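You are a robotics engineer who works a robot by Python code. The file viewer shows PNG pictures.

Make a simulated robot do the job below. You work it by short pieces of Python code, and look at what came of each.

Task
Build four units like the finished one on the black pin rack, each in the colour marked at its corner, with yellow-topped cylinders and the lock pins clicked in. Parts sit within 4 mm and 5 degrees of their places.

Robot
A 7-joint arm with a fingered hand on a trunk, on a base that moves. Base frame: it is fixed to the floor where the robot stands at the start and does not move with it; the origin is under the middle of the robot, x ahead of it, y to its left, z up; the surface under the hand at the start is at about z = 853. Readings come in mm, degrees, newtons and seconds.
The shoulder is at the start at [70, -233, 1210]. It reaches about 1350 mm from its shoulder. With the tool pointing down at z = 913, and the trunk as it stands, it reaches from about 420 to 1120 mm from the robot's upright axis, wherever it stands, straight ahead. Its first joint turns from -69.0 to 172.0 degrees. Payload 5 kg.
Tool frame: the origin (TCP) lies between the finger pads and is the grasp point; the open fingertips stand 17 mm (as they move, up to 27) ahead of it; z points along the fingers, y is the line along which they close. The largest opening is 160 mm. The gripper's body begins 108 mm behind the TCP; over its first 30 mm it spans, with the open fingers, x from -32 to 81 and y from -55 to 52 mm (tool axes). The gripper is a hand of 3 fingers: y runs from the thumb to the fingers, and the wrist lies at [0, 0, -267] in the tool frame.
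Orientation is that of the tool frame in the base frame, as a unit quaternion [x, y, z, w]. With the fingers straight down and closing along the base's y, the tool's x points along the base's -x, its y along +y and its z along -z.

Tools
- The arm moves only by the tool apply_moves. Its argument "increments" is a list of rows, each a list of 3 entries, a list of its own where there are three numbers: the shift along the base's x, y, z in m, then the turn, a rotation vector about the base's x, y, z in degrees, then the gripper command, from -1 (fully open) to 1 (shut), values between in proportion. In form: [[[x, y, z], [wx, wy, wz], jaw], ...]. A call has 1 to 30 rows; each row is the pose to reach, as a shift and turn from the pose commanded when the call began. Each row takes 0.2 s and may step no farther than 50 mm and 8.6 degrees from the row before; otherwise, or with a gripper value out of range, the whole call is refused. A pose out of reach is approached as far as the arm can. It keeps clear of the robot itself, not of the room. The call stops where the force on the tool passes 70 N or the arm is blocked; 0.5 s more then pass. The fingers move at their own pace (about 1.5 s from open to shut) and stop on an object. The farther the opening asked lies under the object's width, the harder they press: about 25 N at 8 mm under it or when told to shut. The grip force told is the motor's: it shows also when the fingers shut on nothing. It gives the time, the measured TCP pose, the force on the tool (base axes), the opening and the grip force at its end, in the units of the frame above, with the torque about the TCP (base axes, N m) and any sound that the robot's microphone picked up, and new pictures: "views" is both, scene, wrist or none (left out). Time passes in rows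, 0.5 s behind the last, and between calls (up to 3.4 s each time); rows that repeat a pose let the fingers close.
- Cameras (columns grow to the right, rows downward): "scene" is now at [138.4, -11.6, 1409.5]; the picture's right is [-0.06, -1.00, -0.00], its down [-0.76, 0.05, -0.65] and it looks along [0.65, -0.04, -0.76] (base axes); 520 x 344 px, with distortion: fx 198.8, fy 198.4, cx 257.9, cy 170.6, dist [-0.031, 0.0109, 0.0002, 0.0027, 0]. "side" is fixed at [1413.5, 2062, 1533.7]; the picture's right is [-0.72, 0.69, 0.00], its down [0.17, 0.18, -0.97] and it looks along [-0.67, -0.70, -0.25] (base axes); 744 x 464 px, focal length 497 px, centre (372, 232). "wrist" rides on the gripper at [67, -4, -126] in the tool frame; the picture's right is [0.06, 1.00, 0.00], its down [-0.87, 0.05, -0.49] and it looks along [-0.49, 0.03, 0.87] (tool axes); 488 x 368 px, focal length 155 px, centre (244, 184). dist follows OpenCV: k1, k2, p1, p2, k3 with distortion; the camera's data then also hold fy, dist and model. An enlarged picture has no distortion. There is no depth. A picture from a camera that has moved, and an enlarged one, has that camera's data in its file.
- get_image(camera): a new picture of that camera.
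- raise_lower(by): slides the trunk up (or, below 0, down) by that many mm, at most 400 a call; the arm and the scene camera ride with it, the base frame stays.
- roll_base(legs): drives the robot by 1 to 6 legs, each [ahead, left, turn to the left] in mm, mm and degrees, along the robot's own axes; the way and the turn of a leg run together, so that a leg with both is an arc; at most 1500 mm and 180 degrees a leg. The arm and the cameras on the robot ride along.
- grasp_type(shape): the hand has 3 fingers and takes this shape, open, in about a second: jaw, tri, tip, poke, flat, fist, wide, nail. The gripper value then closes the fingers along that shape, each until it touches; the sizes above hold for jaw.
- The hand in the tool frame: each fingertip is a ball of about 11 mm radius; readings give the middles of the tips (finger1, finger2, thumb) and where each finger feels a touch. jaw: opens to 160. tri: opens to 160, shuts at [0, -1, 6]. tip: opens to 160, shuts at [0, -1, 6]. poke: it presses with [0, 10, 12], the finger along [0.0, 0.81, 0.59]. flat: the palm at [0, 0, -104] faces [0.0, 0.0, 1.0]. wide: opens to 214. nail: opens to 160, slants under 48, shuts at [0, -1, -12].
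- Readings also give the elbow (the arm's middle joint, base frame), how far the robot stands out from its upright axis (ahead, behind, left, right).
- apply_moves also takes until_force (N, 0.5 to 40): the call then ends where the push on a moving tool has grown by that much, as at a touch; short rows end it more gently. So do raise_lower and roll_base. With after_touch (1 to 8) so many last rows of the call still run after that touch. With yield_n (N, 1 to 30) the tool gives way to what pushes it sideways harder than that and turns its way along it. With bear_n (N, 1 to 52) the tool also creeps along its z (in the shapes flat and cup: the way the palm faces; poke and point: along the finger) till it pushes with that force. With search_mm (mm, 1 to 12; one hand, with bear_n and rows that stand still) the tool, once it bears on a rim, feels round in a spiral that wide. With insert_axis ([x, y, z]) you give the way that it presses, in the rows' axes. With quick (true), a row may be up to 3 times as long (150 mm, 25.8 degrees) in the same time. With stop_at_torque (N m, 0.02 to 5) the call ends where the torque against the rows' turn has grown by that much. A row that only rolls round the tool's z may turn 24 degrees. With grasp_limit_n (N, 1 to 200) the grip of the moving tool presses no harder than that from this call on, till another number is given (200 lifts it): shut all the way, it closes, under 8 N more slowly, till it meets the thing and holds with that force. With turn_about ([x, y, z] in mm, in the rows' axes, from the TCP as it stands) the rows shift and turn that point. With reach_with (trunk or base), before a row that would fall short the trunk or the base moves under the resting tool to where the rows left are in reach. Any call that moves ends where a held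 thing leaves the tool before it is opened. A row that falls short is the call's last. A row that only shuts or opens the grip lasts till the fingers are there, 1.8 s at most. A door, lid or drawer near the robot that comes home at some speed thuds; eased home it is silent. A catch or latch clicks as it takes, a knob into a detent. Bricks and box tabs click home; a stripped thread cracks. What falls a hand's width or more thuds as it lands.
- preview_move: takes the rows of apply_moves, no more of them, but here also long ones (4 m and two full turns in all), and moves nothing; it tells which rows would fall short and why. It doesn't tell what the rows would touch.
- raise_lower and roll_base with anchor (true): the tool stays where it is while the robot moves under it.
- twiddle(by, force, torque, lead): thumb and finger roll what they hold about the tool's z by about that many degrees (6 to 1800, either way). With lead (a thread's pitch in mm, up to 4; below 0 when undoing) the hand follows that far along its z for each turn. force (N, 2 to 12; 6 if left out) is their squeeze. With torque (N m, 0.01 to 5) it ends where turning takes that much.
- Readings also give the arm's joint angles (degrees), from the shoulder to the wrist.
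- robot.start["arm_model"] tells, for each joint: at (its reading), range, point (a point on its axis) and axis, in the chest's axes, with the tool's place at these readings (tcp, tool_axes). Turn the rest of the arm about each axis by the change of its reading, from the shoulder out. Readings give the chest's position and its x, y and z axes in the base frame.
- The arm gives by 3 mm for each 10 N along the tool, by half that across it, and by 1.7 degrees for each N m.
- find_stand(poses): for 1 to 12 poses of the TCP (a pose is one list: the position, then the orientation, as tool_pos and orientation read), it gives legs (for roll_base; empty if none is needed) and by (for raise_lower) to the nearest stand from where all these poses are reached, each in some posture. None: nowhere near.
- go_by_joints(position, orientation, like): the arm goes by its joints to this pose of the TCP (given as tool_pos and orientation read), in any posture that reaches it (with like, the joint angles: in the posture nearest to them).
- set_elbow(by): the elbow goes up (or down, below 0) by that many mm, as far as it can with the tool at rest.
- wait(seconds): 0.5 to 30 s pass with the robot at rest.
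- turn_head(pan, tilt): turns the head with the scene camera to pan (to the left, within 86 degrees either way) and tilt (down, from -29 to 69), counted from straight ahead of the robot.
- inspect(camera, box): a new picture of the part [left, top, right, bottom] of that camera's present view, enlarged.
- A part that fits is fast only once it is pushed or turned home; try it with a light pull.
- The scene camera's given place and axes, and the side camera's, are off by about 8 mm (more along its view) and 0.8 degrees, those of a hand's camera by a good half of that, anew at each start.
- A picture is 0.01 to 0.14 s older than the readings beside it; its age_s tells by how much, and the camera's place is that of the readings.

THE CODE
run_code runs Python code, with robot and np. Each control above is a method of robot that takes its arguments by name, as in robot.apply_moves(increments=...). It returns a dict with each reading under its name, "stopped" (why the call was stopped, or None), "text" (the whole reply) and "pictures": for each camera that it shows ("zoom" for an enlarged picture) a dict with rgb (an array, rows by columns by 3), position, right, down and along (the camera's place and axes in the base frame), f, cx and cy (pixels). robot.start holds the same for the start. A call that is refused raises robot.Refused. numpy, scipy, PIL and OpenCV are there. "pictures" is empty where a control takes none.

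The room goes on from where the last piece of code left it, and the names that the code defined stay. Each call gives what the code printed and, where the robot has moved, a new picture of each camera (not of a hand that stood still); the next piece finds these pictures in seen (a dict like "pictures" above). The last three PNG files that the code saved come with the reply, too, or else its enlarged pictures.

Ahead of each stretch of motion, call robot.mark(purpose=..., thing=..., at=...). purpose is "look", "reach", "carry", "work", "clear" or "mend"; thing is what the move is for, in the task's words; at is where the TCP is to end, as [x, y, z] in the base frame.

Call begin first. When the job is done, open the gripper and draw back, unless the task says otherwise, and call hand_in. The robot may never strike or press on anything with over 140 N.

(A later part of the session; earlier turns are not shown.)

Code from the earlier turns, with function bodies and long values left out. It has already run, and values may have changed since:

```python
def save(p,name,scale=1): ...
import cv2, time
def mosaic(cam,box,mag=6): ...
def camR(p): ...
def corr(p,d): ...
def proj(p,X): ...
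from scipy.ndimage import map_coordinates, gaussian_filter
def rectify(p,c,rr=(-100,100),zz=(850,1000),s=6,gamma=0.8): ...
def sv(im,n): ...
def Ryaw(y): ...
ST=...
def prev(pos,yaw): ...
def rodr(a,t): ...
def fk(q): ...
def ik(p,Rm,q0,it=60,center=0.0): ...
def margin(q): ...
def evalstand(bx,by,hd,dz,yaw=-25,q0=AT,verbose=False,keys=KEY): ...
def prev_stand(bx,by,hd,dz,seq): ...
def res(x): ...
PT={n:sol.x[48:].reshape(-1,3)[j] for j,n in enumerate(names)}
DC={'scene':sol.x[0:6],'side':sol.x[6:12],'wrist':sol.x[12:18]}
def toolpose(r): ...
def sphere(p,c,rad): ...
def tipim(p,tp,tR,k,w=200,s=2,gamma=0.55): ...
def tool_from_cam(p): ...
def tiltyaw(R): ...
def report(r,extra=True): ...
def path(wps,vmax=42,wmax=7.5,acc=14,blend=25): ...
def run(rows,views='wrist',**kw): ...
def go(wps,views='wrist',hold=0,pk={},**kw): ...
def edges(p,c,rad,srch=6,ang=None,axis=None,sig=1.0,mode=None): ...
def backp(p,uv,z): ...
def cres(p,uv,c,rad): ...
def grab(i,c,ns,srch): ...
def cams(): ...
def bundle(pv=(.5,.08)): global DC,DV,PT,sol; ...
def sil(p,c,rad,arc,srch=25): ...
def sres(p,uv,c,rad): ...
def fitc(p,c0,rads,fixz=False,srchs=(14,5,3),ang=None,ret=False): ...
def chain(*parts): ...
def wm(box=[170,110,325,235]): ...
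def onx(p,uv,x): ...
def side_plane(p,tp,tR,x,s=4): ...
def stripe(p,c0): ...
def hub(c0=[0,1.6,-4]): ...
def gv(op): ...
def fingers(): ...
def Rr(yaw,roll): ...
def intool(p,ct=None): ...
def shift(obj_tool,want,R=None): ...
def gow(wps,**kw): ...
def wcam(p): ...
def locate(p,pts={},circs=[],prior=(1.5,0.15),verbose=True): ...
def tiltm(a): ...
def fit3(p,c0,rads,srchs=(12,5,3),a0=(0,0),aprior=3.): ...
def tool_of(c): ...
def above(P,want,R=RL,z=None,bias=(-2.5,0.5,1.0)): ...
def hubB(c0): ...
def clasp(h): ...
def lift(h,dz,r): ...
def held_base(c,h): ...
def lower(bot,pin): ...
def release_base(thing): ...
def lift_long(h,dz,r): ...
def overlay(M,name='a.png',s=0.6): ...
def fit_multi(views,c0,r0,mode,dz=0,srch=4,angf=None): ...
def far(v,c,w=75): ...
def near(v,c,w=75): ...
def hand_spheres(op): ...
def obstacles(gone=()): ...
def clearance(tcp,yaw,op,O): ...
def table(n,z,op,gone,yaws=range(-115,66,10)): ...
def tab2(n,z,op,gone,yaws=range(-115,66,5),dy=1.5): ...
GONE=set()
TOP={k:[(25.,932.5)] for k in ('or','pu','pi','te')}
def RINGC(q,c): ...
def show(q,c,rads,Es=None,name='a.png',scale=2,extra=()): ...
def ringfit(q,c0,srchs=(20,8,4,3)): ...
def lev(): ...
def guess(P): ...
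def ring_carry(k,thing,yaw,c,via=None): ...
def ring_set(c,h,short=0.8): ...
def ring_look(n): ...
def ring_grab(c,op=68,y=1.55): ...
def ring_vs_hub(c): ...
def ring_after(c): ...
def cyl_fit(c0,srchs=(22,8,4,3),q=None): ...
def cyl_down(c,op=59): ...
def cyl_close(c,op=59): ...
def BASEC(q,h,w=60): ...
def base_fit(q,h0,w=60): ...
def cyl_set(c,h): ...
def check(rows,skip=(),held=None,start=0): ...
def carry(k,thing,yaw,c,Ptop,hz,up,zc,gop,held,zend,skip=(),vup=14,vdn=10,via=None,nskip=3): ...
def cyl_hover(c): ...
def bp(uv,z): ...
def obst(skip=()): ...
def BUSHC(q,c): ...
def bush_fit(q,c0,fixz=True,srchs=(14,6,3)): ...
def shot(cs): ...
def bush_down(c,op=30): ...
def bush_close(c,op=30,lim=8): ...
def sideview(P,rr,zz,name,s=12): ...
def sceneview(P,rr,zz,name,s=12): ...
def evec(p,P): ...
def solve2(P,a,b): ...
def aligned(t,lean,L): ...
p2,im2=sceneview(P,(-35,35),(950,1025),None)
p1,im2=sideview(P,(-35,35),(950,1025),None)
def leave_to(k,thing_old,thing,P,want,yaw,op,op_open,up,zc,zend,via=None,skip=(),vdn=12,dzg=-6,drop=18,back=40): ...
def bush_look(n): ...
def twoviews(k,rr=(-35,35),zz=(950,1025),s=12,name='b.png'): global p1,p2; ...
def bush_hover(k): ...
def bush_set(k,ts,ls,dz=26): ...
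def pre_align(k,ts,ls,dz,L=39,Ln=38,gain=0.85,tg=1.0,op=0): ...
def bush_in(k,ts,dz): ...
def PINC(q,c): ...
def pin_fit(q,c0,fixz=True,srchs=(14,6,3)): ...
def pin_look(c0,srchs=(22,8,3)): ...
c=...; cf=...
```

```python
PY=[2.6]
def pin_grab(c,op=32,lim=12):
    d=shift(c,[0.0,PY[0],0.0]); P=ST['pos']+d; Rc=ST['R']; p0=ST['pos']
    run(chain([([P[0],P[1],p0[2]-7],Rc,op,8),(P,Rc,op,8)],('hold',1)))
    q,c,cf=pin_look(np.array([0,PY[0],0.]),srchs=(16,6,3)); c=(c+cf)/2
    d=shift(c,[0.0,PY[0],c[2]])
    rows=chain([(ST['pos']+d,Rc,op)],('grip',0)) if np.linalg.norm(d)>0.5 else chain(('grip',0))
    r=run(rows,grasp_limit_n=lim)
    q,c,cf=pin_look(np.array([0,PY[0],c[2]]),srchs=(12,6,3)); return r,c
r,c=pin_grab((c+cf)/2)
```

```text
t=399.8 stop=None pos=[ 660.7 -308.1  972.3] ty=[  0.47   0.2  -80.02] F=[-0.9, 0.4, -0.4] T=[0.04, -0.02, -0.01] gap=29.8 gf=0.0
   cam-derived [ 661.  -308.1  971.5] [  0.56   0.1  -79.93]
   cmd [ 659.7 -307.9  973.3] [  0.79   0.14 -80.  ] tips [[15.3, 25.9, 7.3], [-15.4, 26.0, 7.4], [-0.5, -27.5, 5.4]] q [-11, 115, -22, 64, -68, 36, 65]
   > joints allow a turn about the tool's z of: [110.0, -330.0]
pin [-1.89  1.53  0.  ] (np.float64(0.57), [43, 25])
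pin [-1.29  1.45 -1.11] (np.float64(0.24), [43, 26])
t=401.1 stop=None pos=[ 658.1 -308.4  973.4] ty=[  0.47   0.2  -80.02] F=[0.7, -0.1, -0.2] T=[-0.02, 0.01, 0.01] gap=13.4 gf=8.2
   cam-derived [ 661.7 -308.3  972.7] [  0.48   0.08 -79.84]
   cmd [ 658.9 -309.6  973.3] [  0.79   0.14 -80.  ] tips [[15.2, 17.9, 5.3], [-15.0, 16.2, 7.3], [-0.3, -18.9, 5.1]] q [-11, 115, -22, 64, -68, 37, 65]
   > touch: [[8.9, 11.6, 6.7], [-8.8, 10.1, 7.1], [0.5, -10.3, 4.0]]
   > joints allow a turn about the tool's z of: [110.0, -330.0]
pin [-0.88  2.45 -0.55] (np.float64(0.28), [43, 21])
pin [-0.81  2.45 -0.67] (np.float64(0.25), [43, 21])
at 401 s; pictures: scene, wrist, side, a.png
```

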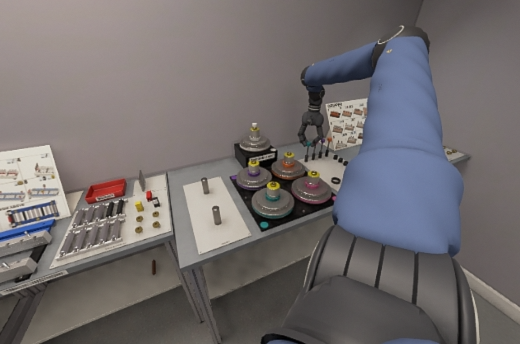

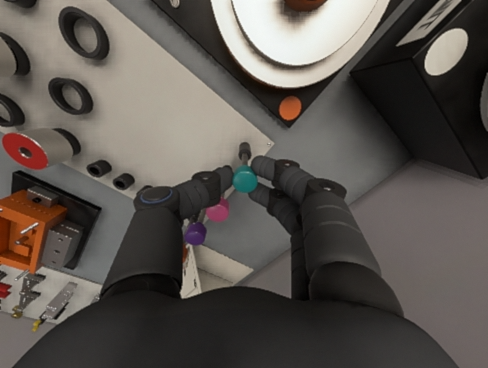

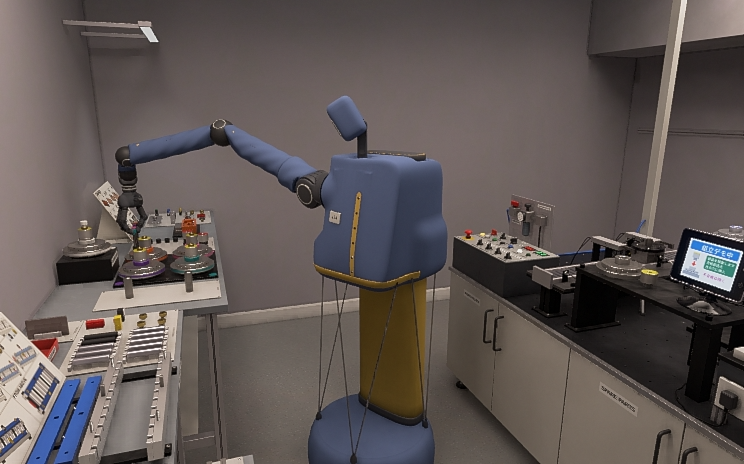

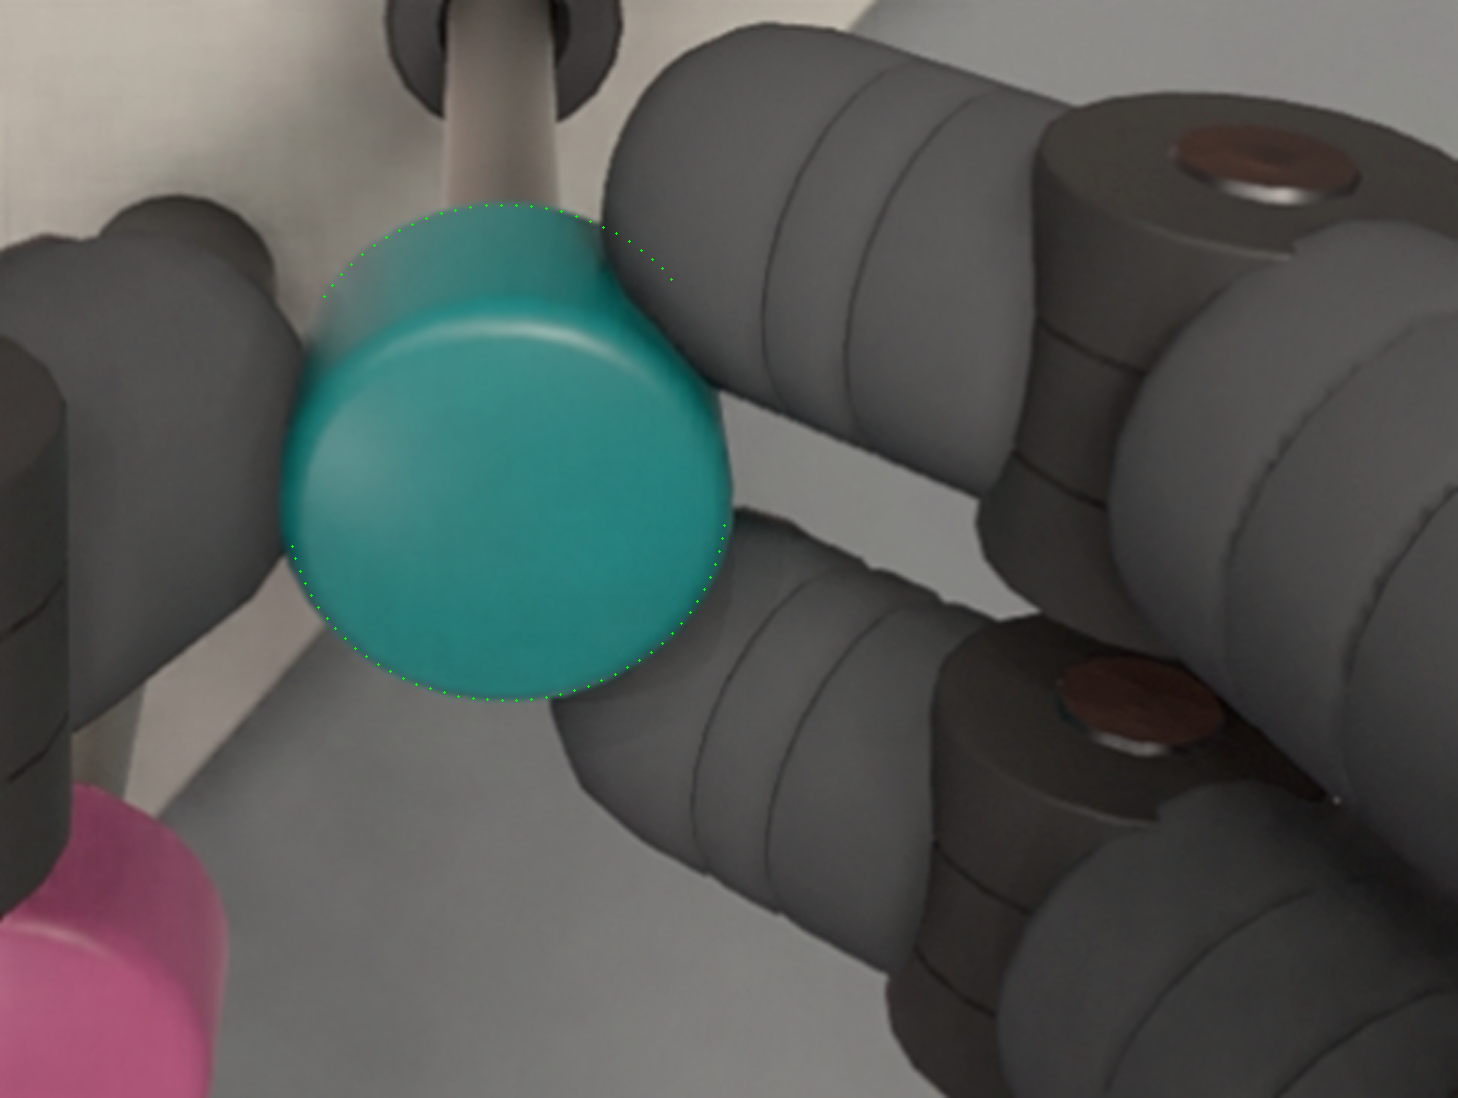

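```python
GONE.add('P_te')
BUSHP={k:np.r_[PT['rp_'+k][:2],975.6] for k in TOP}
def sceneview(P,rr,zz,name,s=12):
    p0=robot.inspect(camera='scene',box=[0,0,520,344])['pictures']['zoom']; uv=proj(corr(p0,DC['scene']),np.array([[P[0],P[1],zz[0]],[P[0],P[1],zz[1]]]))
    uv=(uv-[p0['cx'],p0['cy']])*198.6/p0['f']+[257.9,170.6]; u=uv[:,0].mean()
    p=corr(mosaic('scene',[int(u-42),int(uv[1,1]-8),int(u+42),int(uv[0,1]+8)]),DC['scene']); im=rectify(p,P,rr=rr,zz=zz,s=s)
    if name: sv(im,name)
    return p,im
if carry('te','teal lock pin',-80,c,BUSHP['te'],125,95,1112,0,(4,117,13),998.,skip=('P_te',),vup=14,vdn=6):
    twoviews('te',rr=(-28,28),zz=(955,1115),s=8)
```

```text
rows 23 clear (np.float64(8.0), 'u_te', 22, 'part')
t=405.8 stop=None pos=[ 576.3  125.2 1103.6] ty=[  0.38   0.28 -80.02] F=[-0.3, 0.3, -0.7] T=[0.02, 0.02, 0.01] gap=13.5 gf=12.1
   cam-derived [ 578.   125.6 1102.2] [  0.55   0.24 -79.82]
   cmd [ 576.2  124.8 1102.6] [  0.79   0.14 -80.  ] tips [[15.2, 17.9, 5.3], [-15.2, 16.1, 6.4], [0.2, -18.4, 4.2]] q [20, 129, -18, 126, -71, 32, 115]
   > mean force: [-0.07, 0.14, -0.92]
   > touch: [[9.3, 11.6, 5.7], [-8.8, 10.9, 6.0], [0.4, -9.1, 5.2]]
   > joints allow a turn about the tool's z of: [50.0, -290.0]
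at 406 s; pictures: scene, wrist, side, b.png
```

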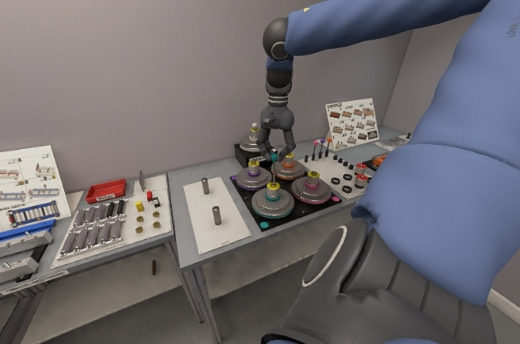

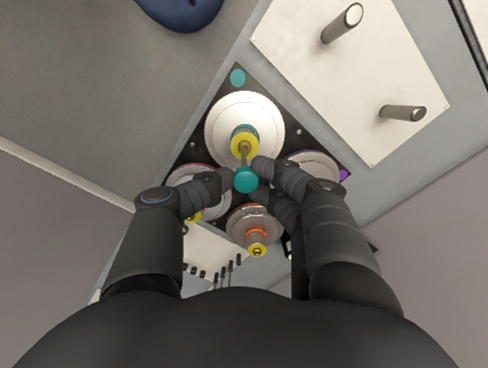

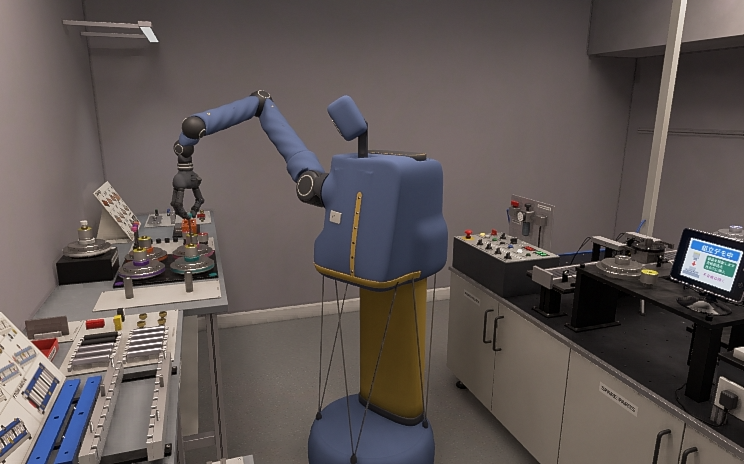

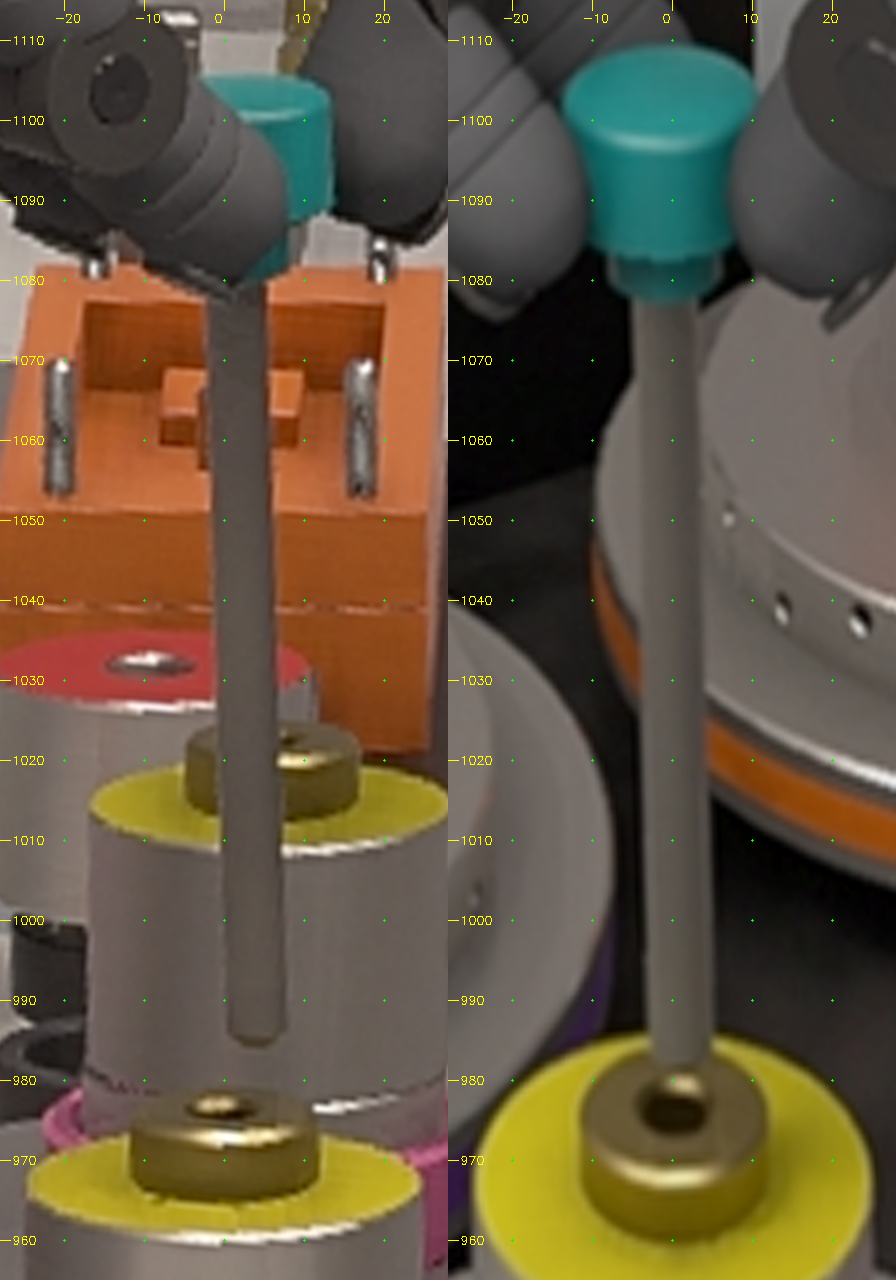

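```python
def plane(p,c,a,z):
    e=evec(p,c); A,Z=np.meshgrid(a,z); X=np.stack([c[0]+A*e[0],c[1]+A*e[1],Z],-1).reshape(-1,3)
    uv=proj(p,X).reshape(A.shape+(2,)).astype(np.float32)-0.5
    return cv2.remap(p['rgb'].astype(np.float32),uv[...,0],uv[...,1],cv2.INTER_CUBIC)
def stripe(p,c,z0,z1,w,rng=10,smax=0.07,ws=(-0.3,-0.15,0,0.15)):
    "centre at z0 and slope (per mm upward) of an upright stripe of width w"
    a=np.arange(-30,30,0.1); z=np.arange(z0,z1,0.5); I=plane(p,c,a,z)
    G=np.linalg.norm(gaussian_filter(I,(1,4,0),order=(0,1,0)),axis=-1); G=np.sqrt(G)
    best=(-1,)
    x=np.arange(-rng,rng,0.05)
    for s in (np.arange(-smax,smax+1e-9,0.001) if smax else [0.]):
        prof=np.mean([np.interp(a+s*(zz-z0),a,g) for zz,g in zip(z,G)],0)
        for dw in ws:
            sc=np.interp(x-(w+dw)/2,a,prof)+np.interp(x+(w+dw)/2,a,prof); i=sc.argmax()
            if sc[i]>best[0]: best=(sc[i],x[i],s,w+dw)
    return best[1:]
def pin_measure(k,ztip,zb=(968,974)):
    P=PT['rp_'+k]; out=[]
    for p in (p1,p2):
        x,s,w=stripe(p,P,ztip+3,ztip+88,7.9); x-=3*s
        b,_,wb=stripe(p,P,zb[0],zb[1],23.9,rng=4,smax=0); out.append((x-b,-s)); print('  shaft %.2f slope %.4f w %.2f | bush %.2f w %.2f'%(x,s,w,b,wb))
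    t=solve2(P,out[0][0],out[1][0]); lean=solve2(P,out[0][1],out[1][1]); print('tip',t.round(2),'lean',np.degrees(lean).round(2)); return t,lean
t,lean=pin_measure('te',985)
q=shot([([0,2.5,125],30),([0,2.5,40],12)]); save(q,'a.png',3)
```

```text
shaft 4.14 slope -0.0290 w 7.75 | bush 0.05 w 23.75
  shaft 1.12 slope -0.0220 w 8.05 | bush 0.20 w 23.60
tip [-3.2  2.9] lean [-1.71  0.23]
at 406 s; pictures: a.png
```

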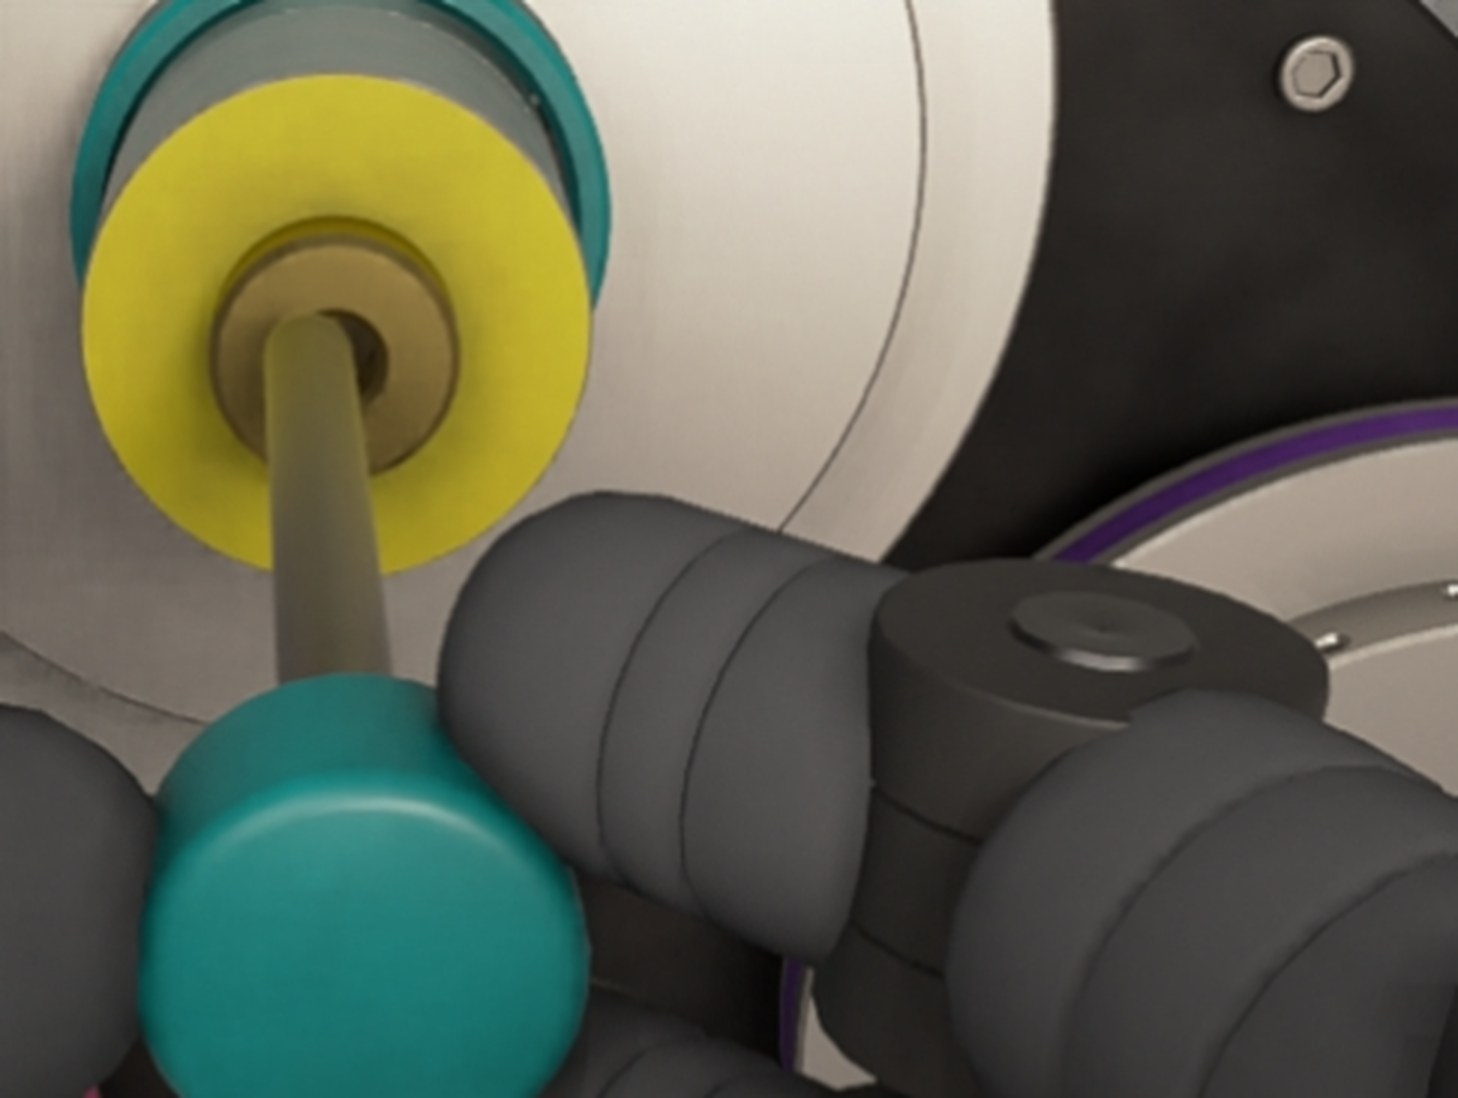

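```python
def pin_align(t,lean,dz,gain=1.0,tg=1.0,L=117.):
    Pn,Rn=aligned(t*tg,lean*gain,L); z=ST['pos'][2]
    return run(chain([([Pn[0],Pn[1],z-dz],Rn,0,2.2)],('hold',1)))
pin_align(t,lean,5.5)
twoviews('te',rr=(-28,28),zz=(955,1115),s=8); t,lean=pin_measure('te',980)
q=shot([([0,2.5,120],30),([0,2.5,40],12)]); save(q,'a.png',3)
```

```text
t=407.2 stop=None pos=[ 575.9  123.1 1096.6] ty=[  2.04  -0.06 -79.94] F=[1.1, -0.1, -0.2] T=[0.01, 0.03, 0.03] gap=14.3 gf=12.2
   cam-derived [ 578.5  122.4 1097.7] [  2.06  -0.26 -79.9 ]
   cmd [ 575.9  122.3 1097.1] [  2.5   -0.09 -80.01] tips [[15.2, 17.9, 5.3], [-15.2, 16.1, 6.4], [0.3, -19.3, 3.9]] q [22, 128, -19, 127, -70, 30, 115]
   > touch: [[9.0, 11.5, 5.8], [-8.9, 11.3, 5.5], [0.7, -9.2, 5.1]]
   > joints allow a turn about the tool's z of: [50.0, -290.0]
  shaft -1.25 slope 0.0160 w 7.60 | bush 0.05 w 23.75
  shaft 1.05 slope 0.0000 w 7.90 | bush 0.10 w 23.60
tip [ 0.44 -2.26] lean [ 0.62 -0.87]
at 407 s; pictures: scene, wrist, side, b.png, a.png
```

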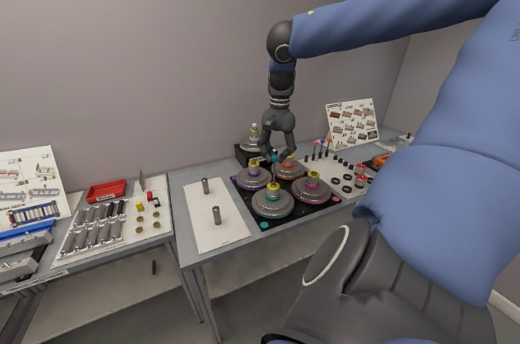

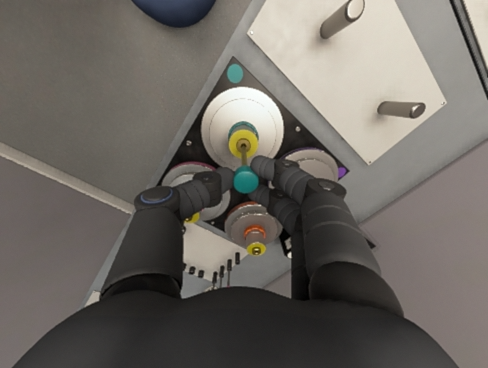

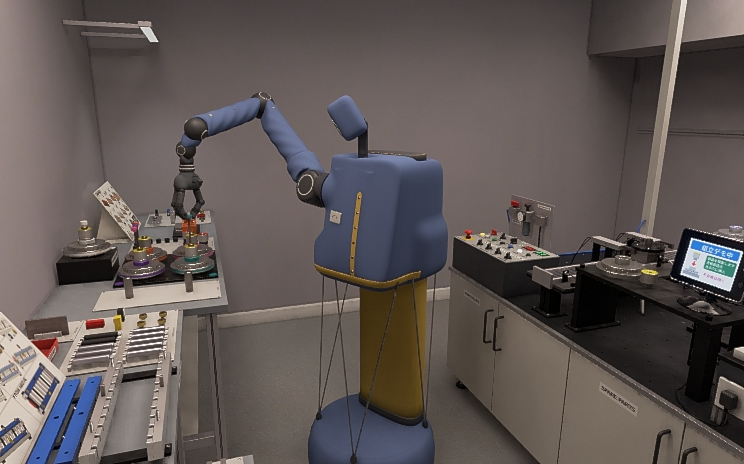

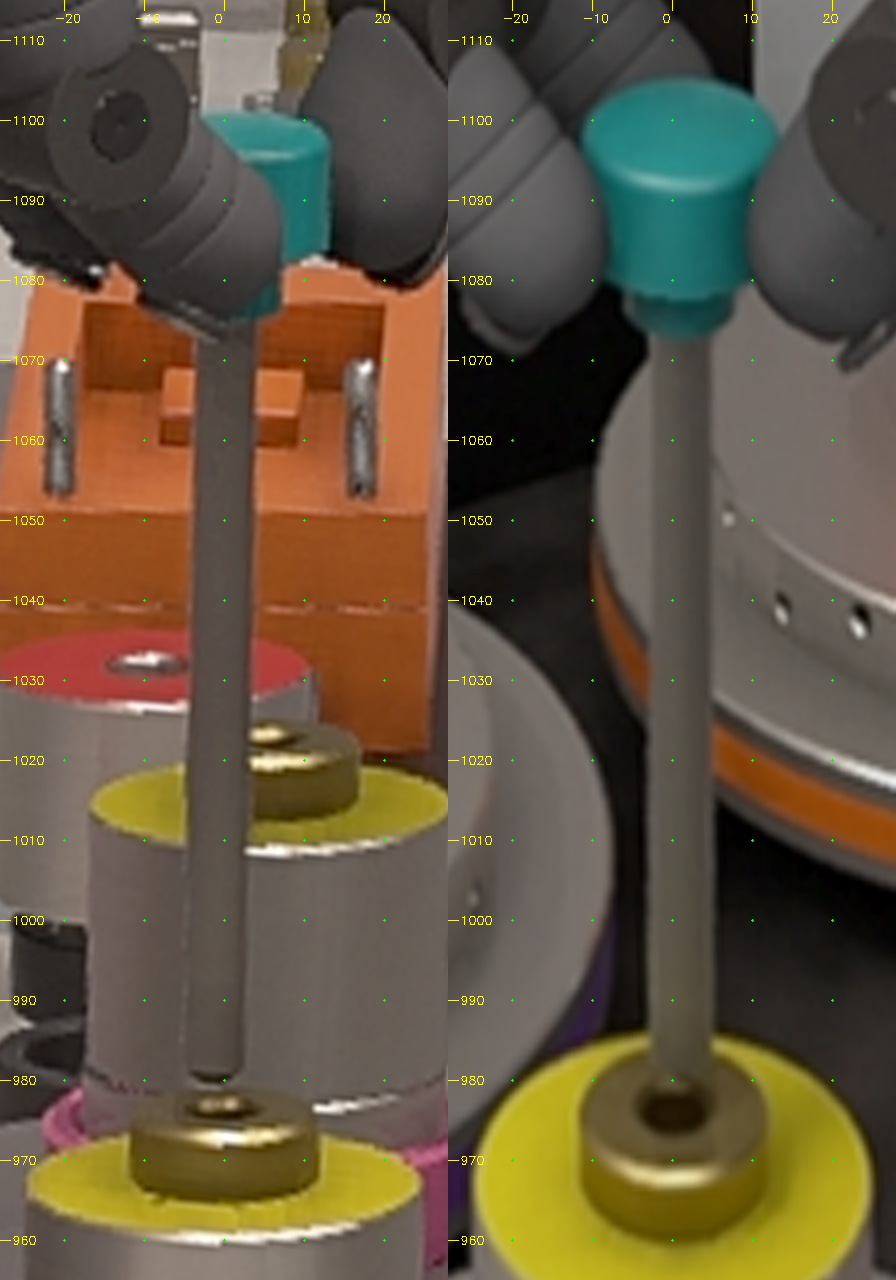

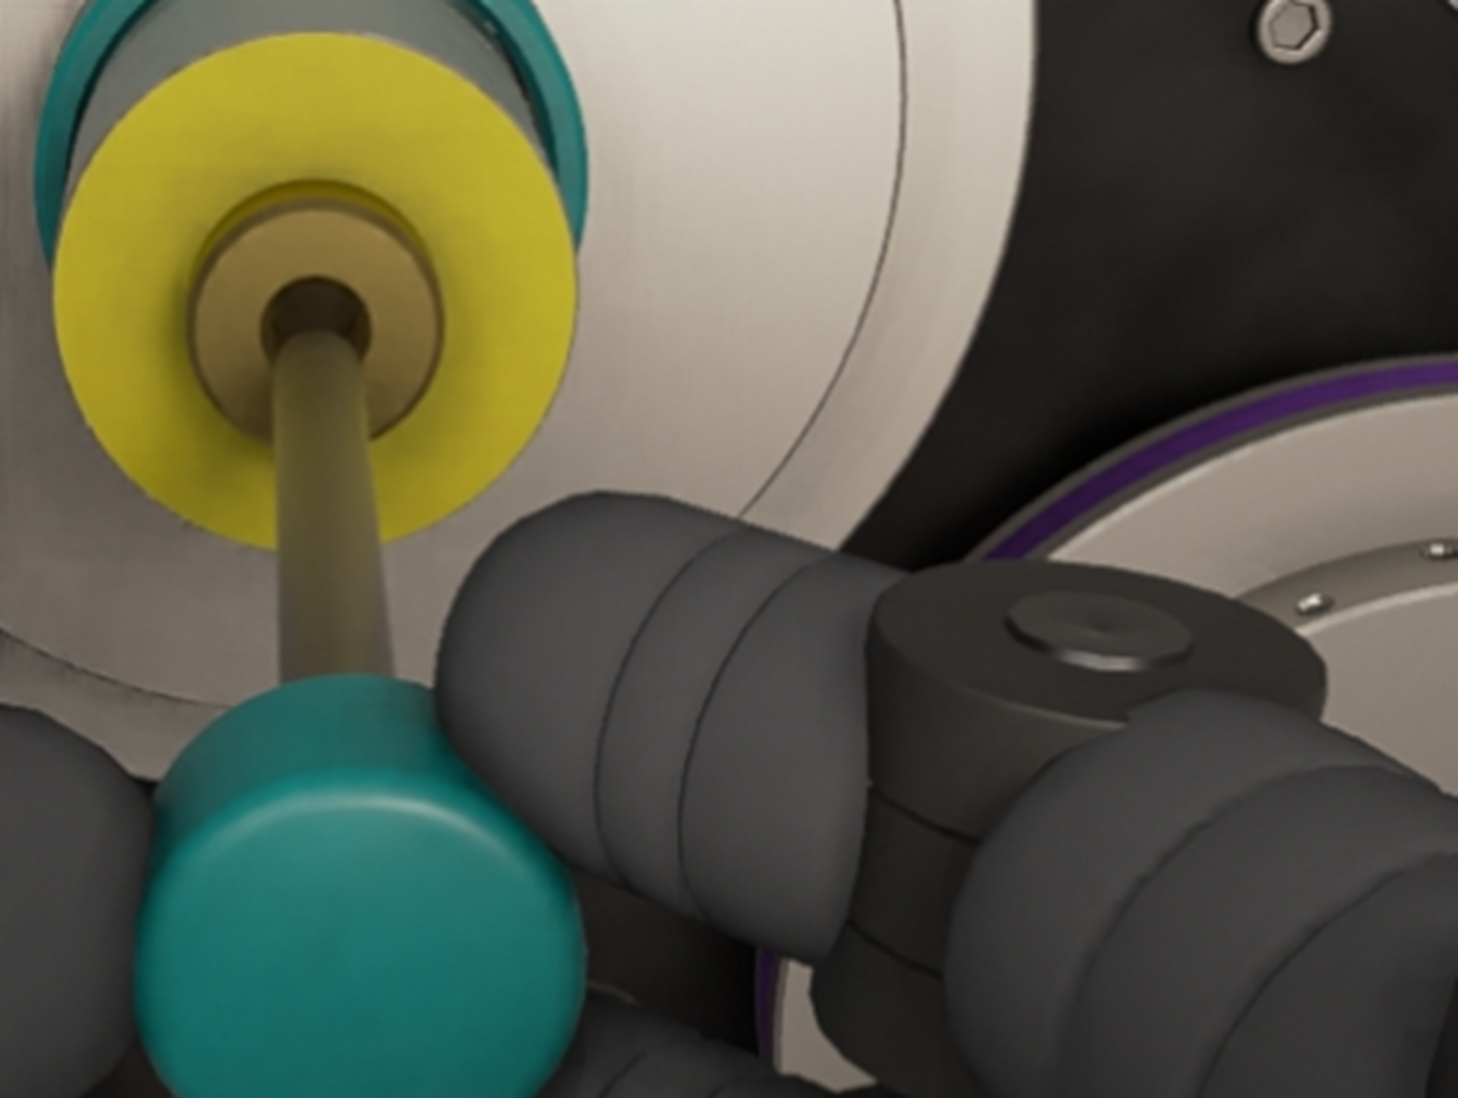

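```python
pin_align(t,lean,2.0,gain=0.7,tg=0.8)
twoviews('te',rr=(-28,28),zz=(955,1115),s=8); t,lean=pin_measure('te',978)
q=shot([([0,2.5,120],30),([0,2.5,40],12)]); save(q,'a.png',3)
```

```text
t=407.8 stop=None pos=[ 573.9  123.1 1096.1] ty=[  2.07   0.51 -80.02] F=[-0.2, 0.1, -0.4] T=[0.0, 0.01, 0.02] gap=14.3 gf=12.2
   cam-derived [ 578.1  124.1 1094.5] [  1.95   0.53 -79.92]
   cmd [ 576.4  122.9 1095.1] [  2.06   0.52 -80.01] tips [[15.2, 17.9, 5.3], [-15.2, 16.1, 6.4], [0.3, -19.3, 3.9]] q [22, 128, -20, 127, -70, 30, 115]
   > touch: [[8.6, 10.7, 5.6], [-9.0, 10.8, 5.6], [-0.4, -9.0, 4.6]]
   > joints allow a turn about the tool's z of: [50.0, -290.0]
  shaft -0.63 slope 0.0100 w 7.60 | bush 0.05 w 23.75
  shaft -0.02 slope 0.0080 w 8.05 | bush 0.20 w 23.60
tip [ 0.57 -0.41] lean [ 0.6  -0.05]
at 408 s; pictures: scene, wrist, side, b.png, a.png
```

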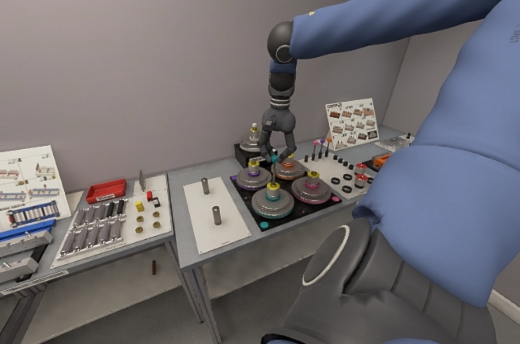

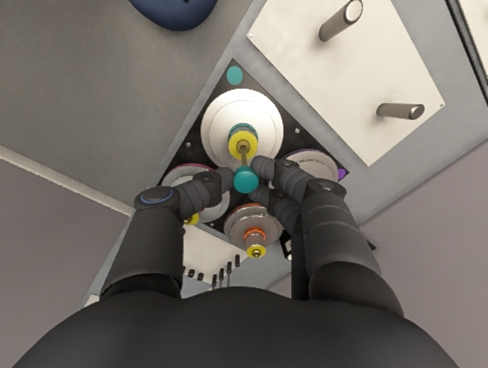

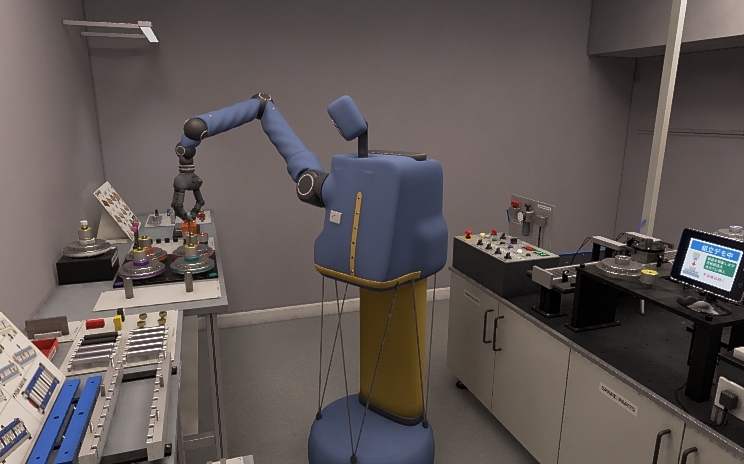

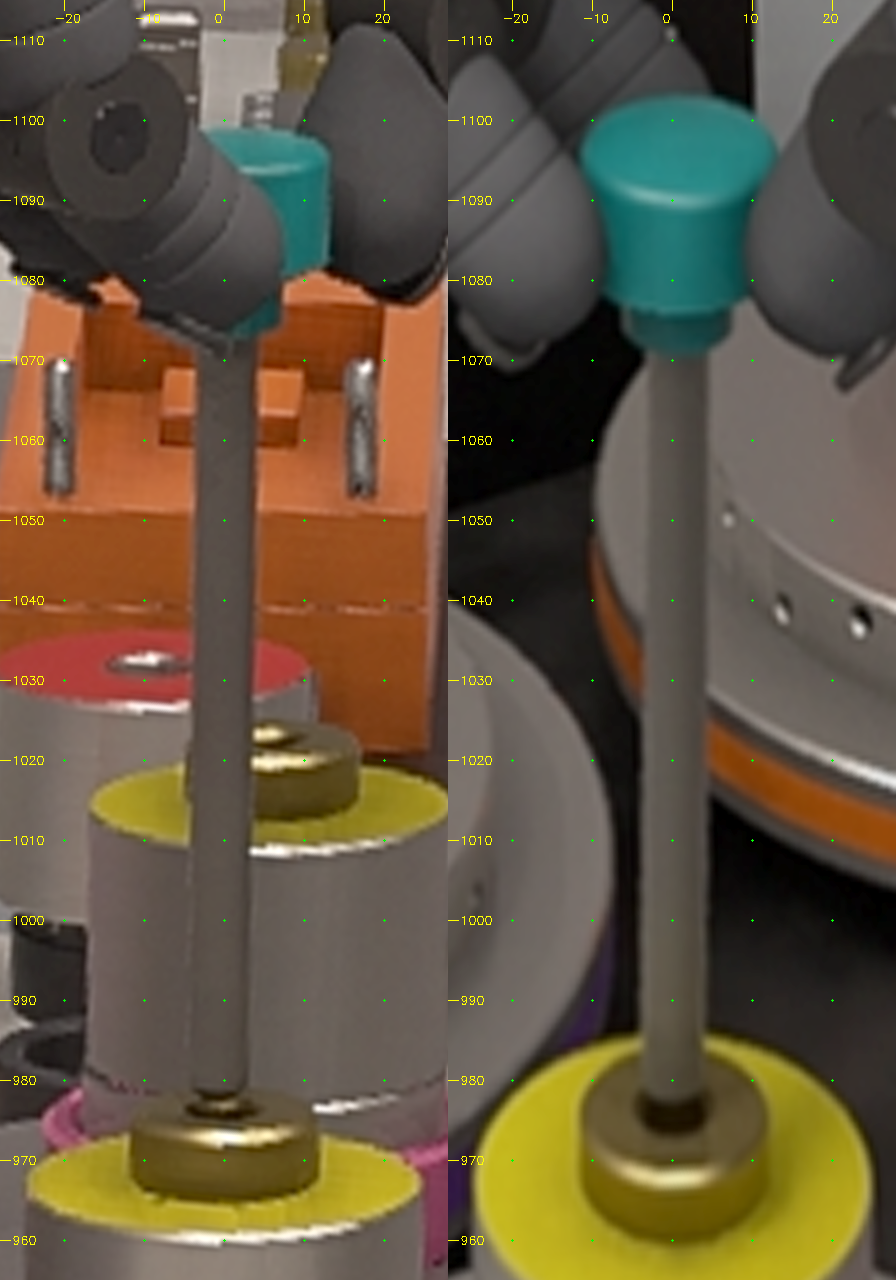

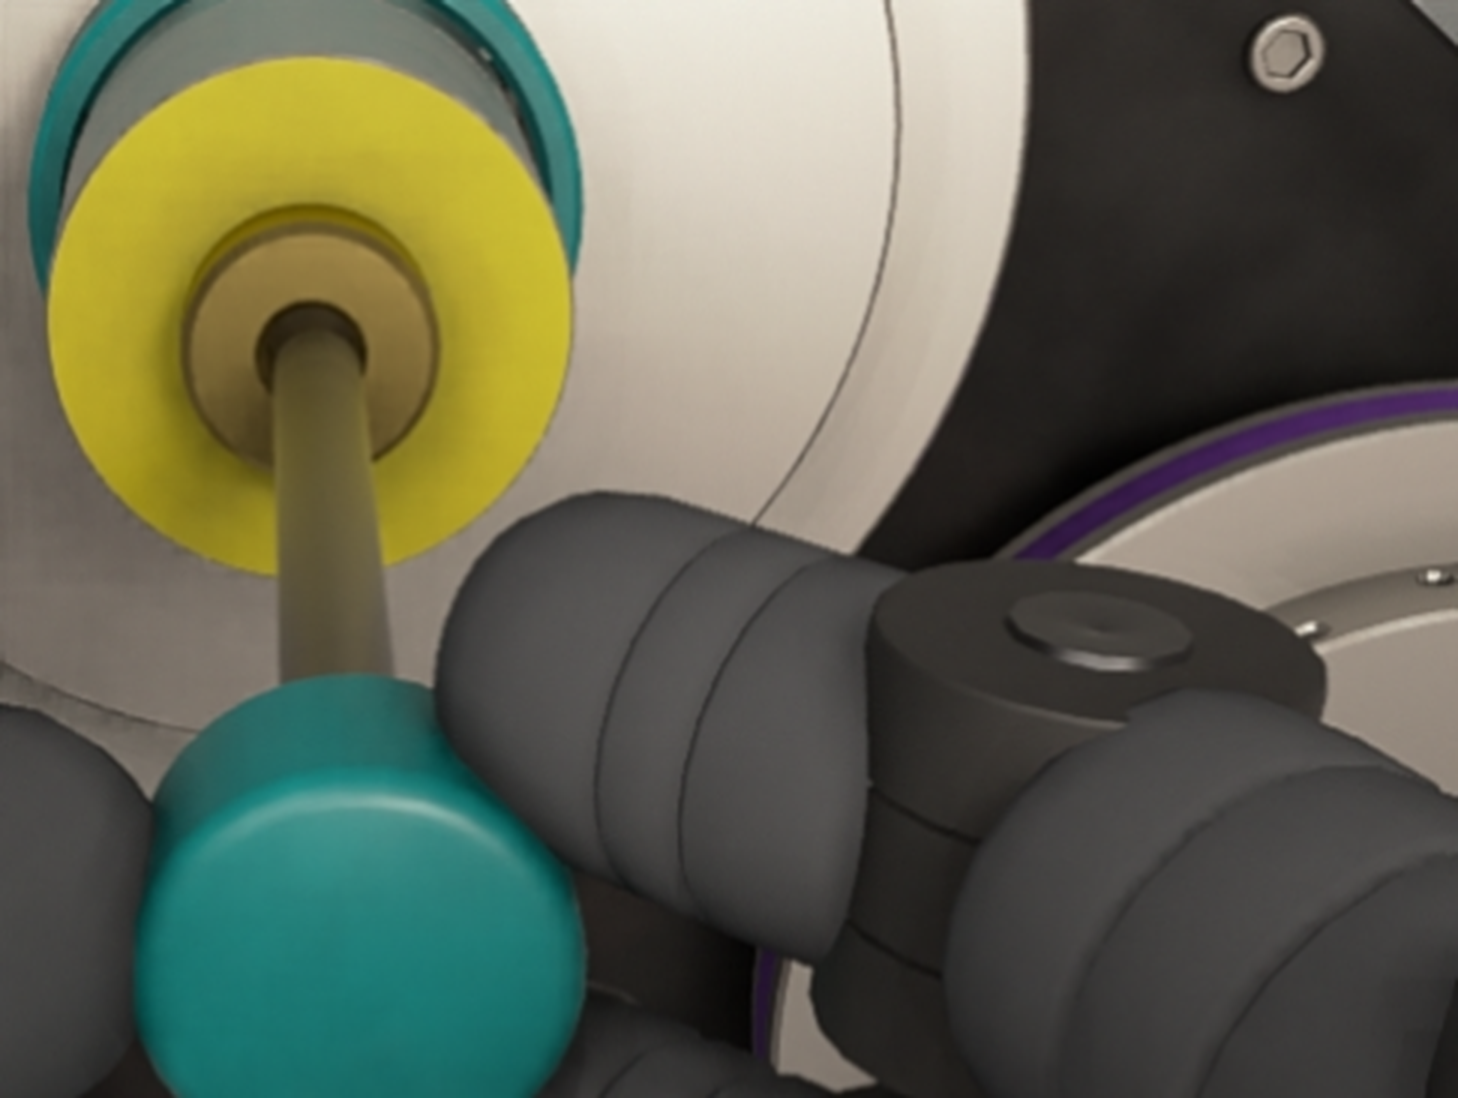

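```python
def pin_in(k,t,lean,ztip,lim=5):
    Pn,Rn=aligned(t*0.8,lean*0.7,117.); z=ST['pos'][2]; Z=lambda zt:[Pn[0],Pn[1],z-(ztip-zt)]
    r=go([(Z(ztip-1.2),Rn,0,1.2),(Z(972),Rn,0,2.2),(Z(908),Rn,0,10),(Z(900),Rn,0,3),(Z(880),Rn,0,4)],until_force=lim,pk=dict(blend=1)); ST['R']=Rn
    print('tip about',ztip-(z-ST['pos'][2])); return r
r=pin_in('te',t,lean,978)
twoviews('te',rr=(-35,35),zz=(955,1030),s=10)
```

```text
t=413.3 stop=stopped in row 19: the force on the tool changed by as much as was asked; the commanded pose now lies on the row's line, as far along as the tool got pos=[ 575.6  123.2 1004.6] ty=[  1.41   0.61 -79.93] F=[0.3, -0.6, -1.1] T=[-0.02, 0.0, 0.02] gap=13.8 gf=12.3
   cam-derived [ 578.1  123.3 1004.6] [  1.23   0.64 -79.9 ]
   cmd [ 575.6  123.2 1004.6] [  1.41   0.61 -79.93] tips [[15.2, 17.9, 5.3], [-15.2, 16.1, 6.4], [0.5, -18.5, 6.0]] q [20, 122, -25, 129, -67, 22, 117]
   > touch: [[8.9, 11.1, 5.3], [-9.1, 11.9, 6.6], [0.4, -8.5, 4.8]]
   > joints allow a turn about the tool's z of: [50.0, -290.0]
   > stopped in row 19: the force on the tool changed by as much as was asked; the commanded pose now lies on the row's line, as far along as the tool got
tip about 887.5000000000001
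at 413 s; pictures: scene, wrist, side, b.png
```

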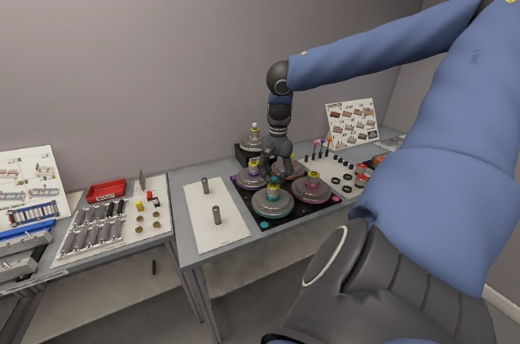

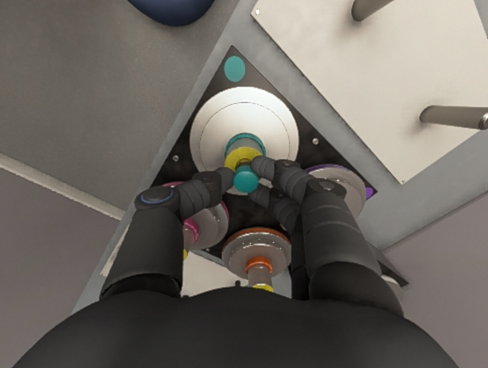

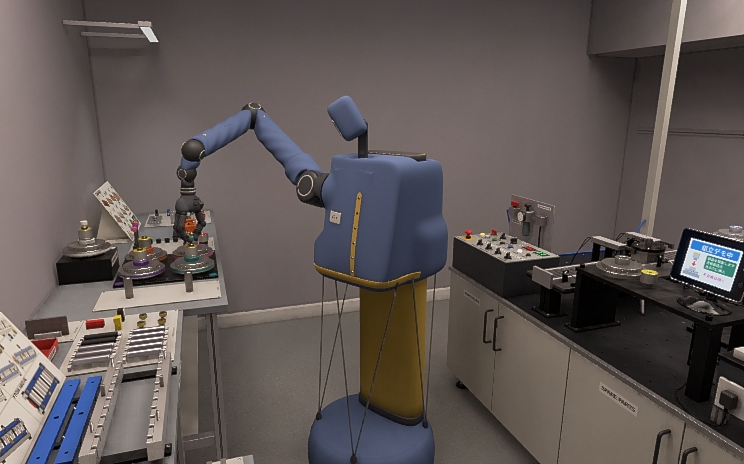

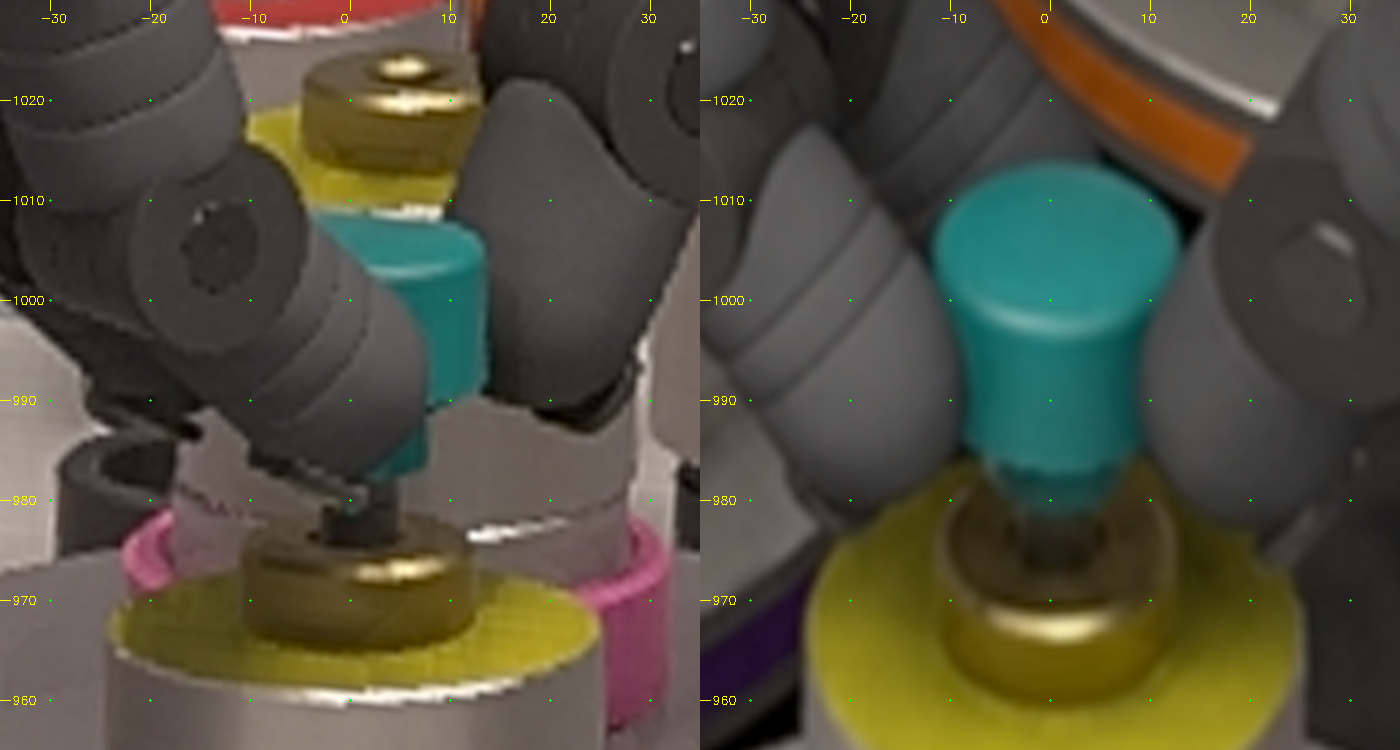

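```python
robot.mark(purpose='work',thing='teal lock pin',at=(ST['pos']-[0,0,8]).tolist())
Rc=ST['R']; rows=chain(('hold',1),[(ST['pos']-[0,0,14],Rc,0,1.5)])
r=run(rows,until_force=15,grasp_limit_n=200); ST['R']=Rc
twoviews('te',rr=(-35,35),zz=(955,1030),s=10)
```

```text
t=415.7 stop=None pos=[576.  123.9 995.7] ty=[  1.4    0.77 -80.02] F=[-0.3, -1.8, 12.6] T=[-0.01, -0.07, -0.01] gap=14.7 gf=24.9
   cam-derived [578.6 124.5 994.9] [  1.5    0.62 -79.96]
   cmd [575.6 123.2 990.6] [  1.64   0.56 -80.01] tips [[15.0, 16.5, 6.1], [-15.2, 16.1, 6.4], [-0.3, -18.3, 4.1]] q [20, 122, -26, 129, -67, 20, 117]
   > touch: [[10.4, 11.5, 5.8], [-9.8, 10.7, 5.1], [0.1, -8.4, 4.1]]
   > joints allow a turn about the tool's z of: [50.0, -290.0]
   > heard: snap
at 416 s; pictures: scene, wrist, side, b.png
```

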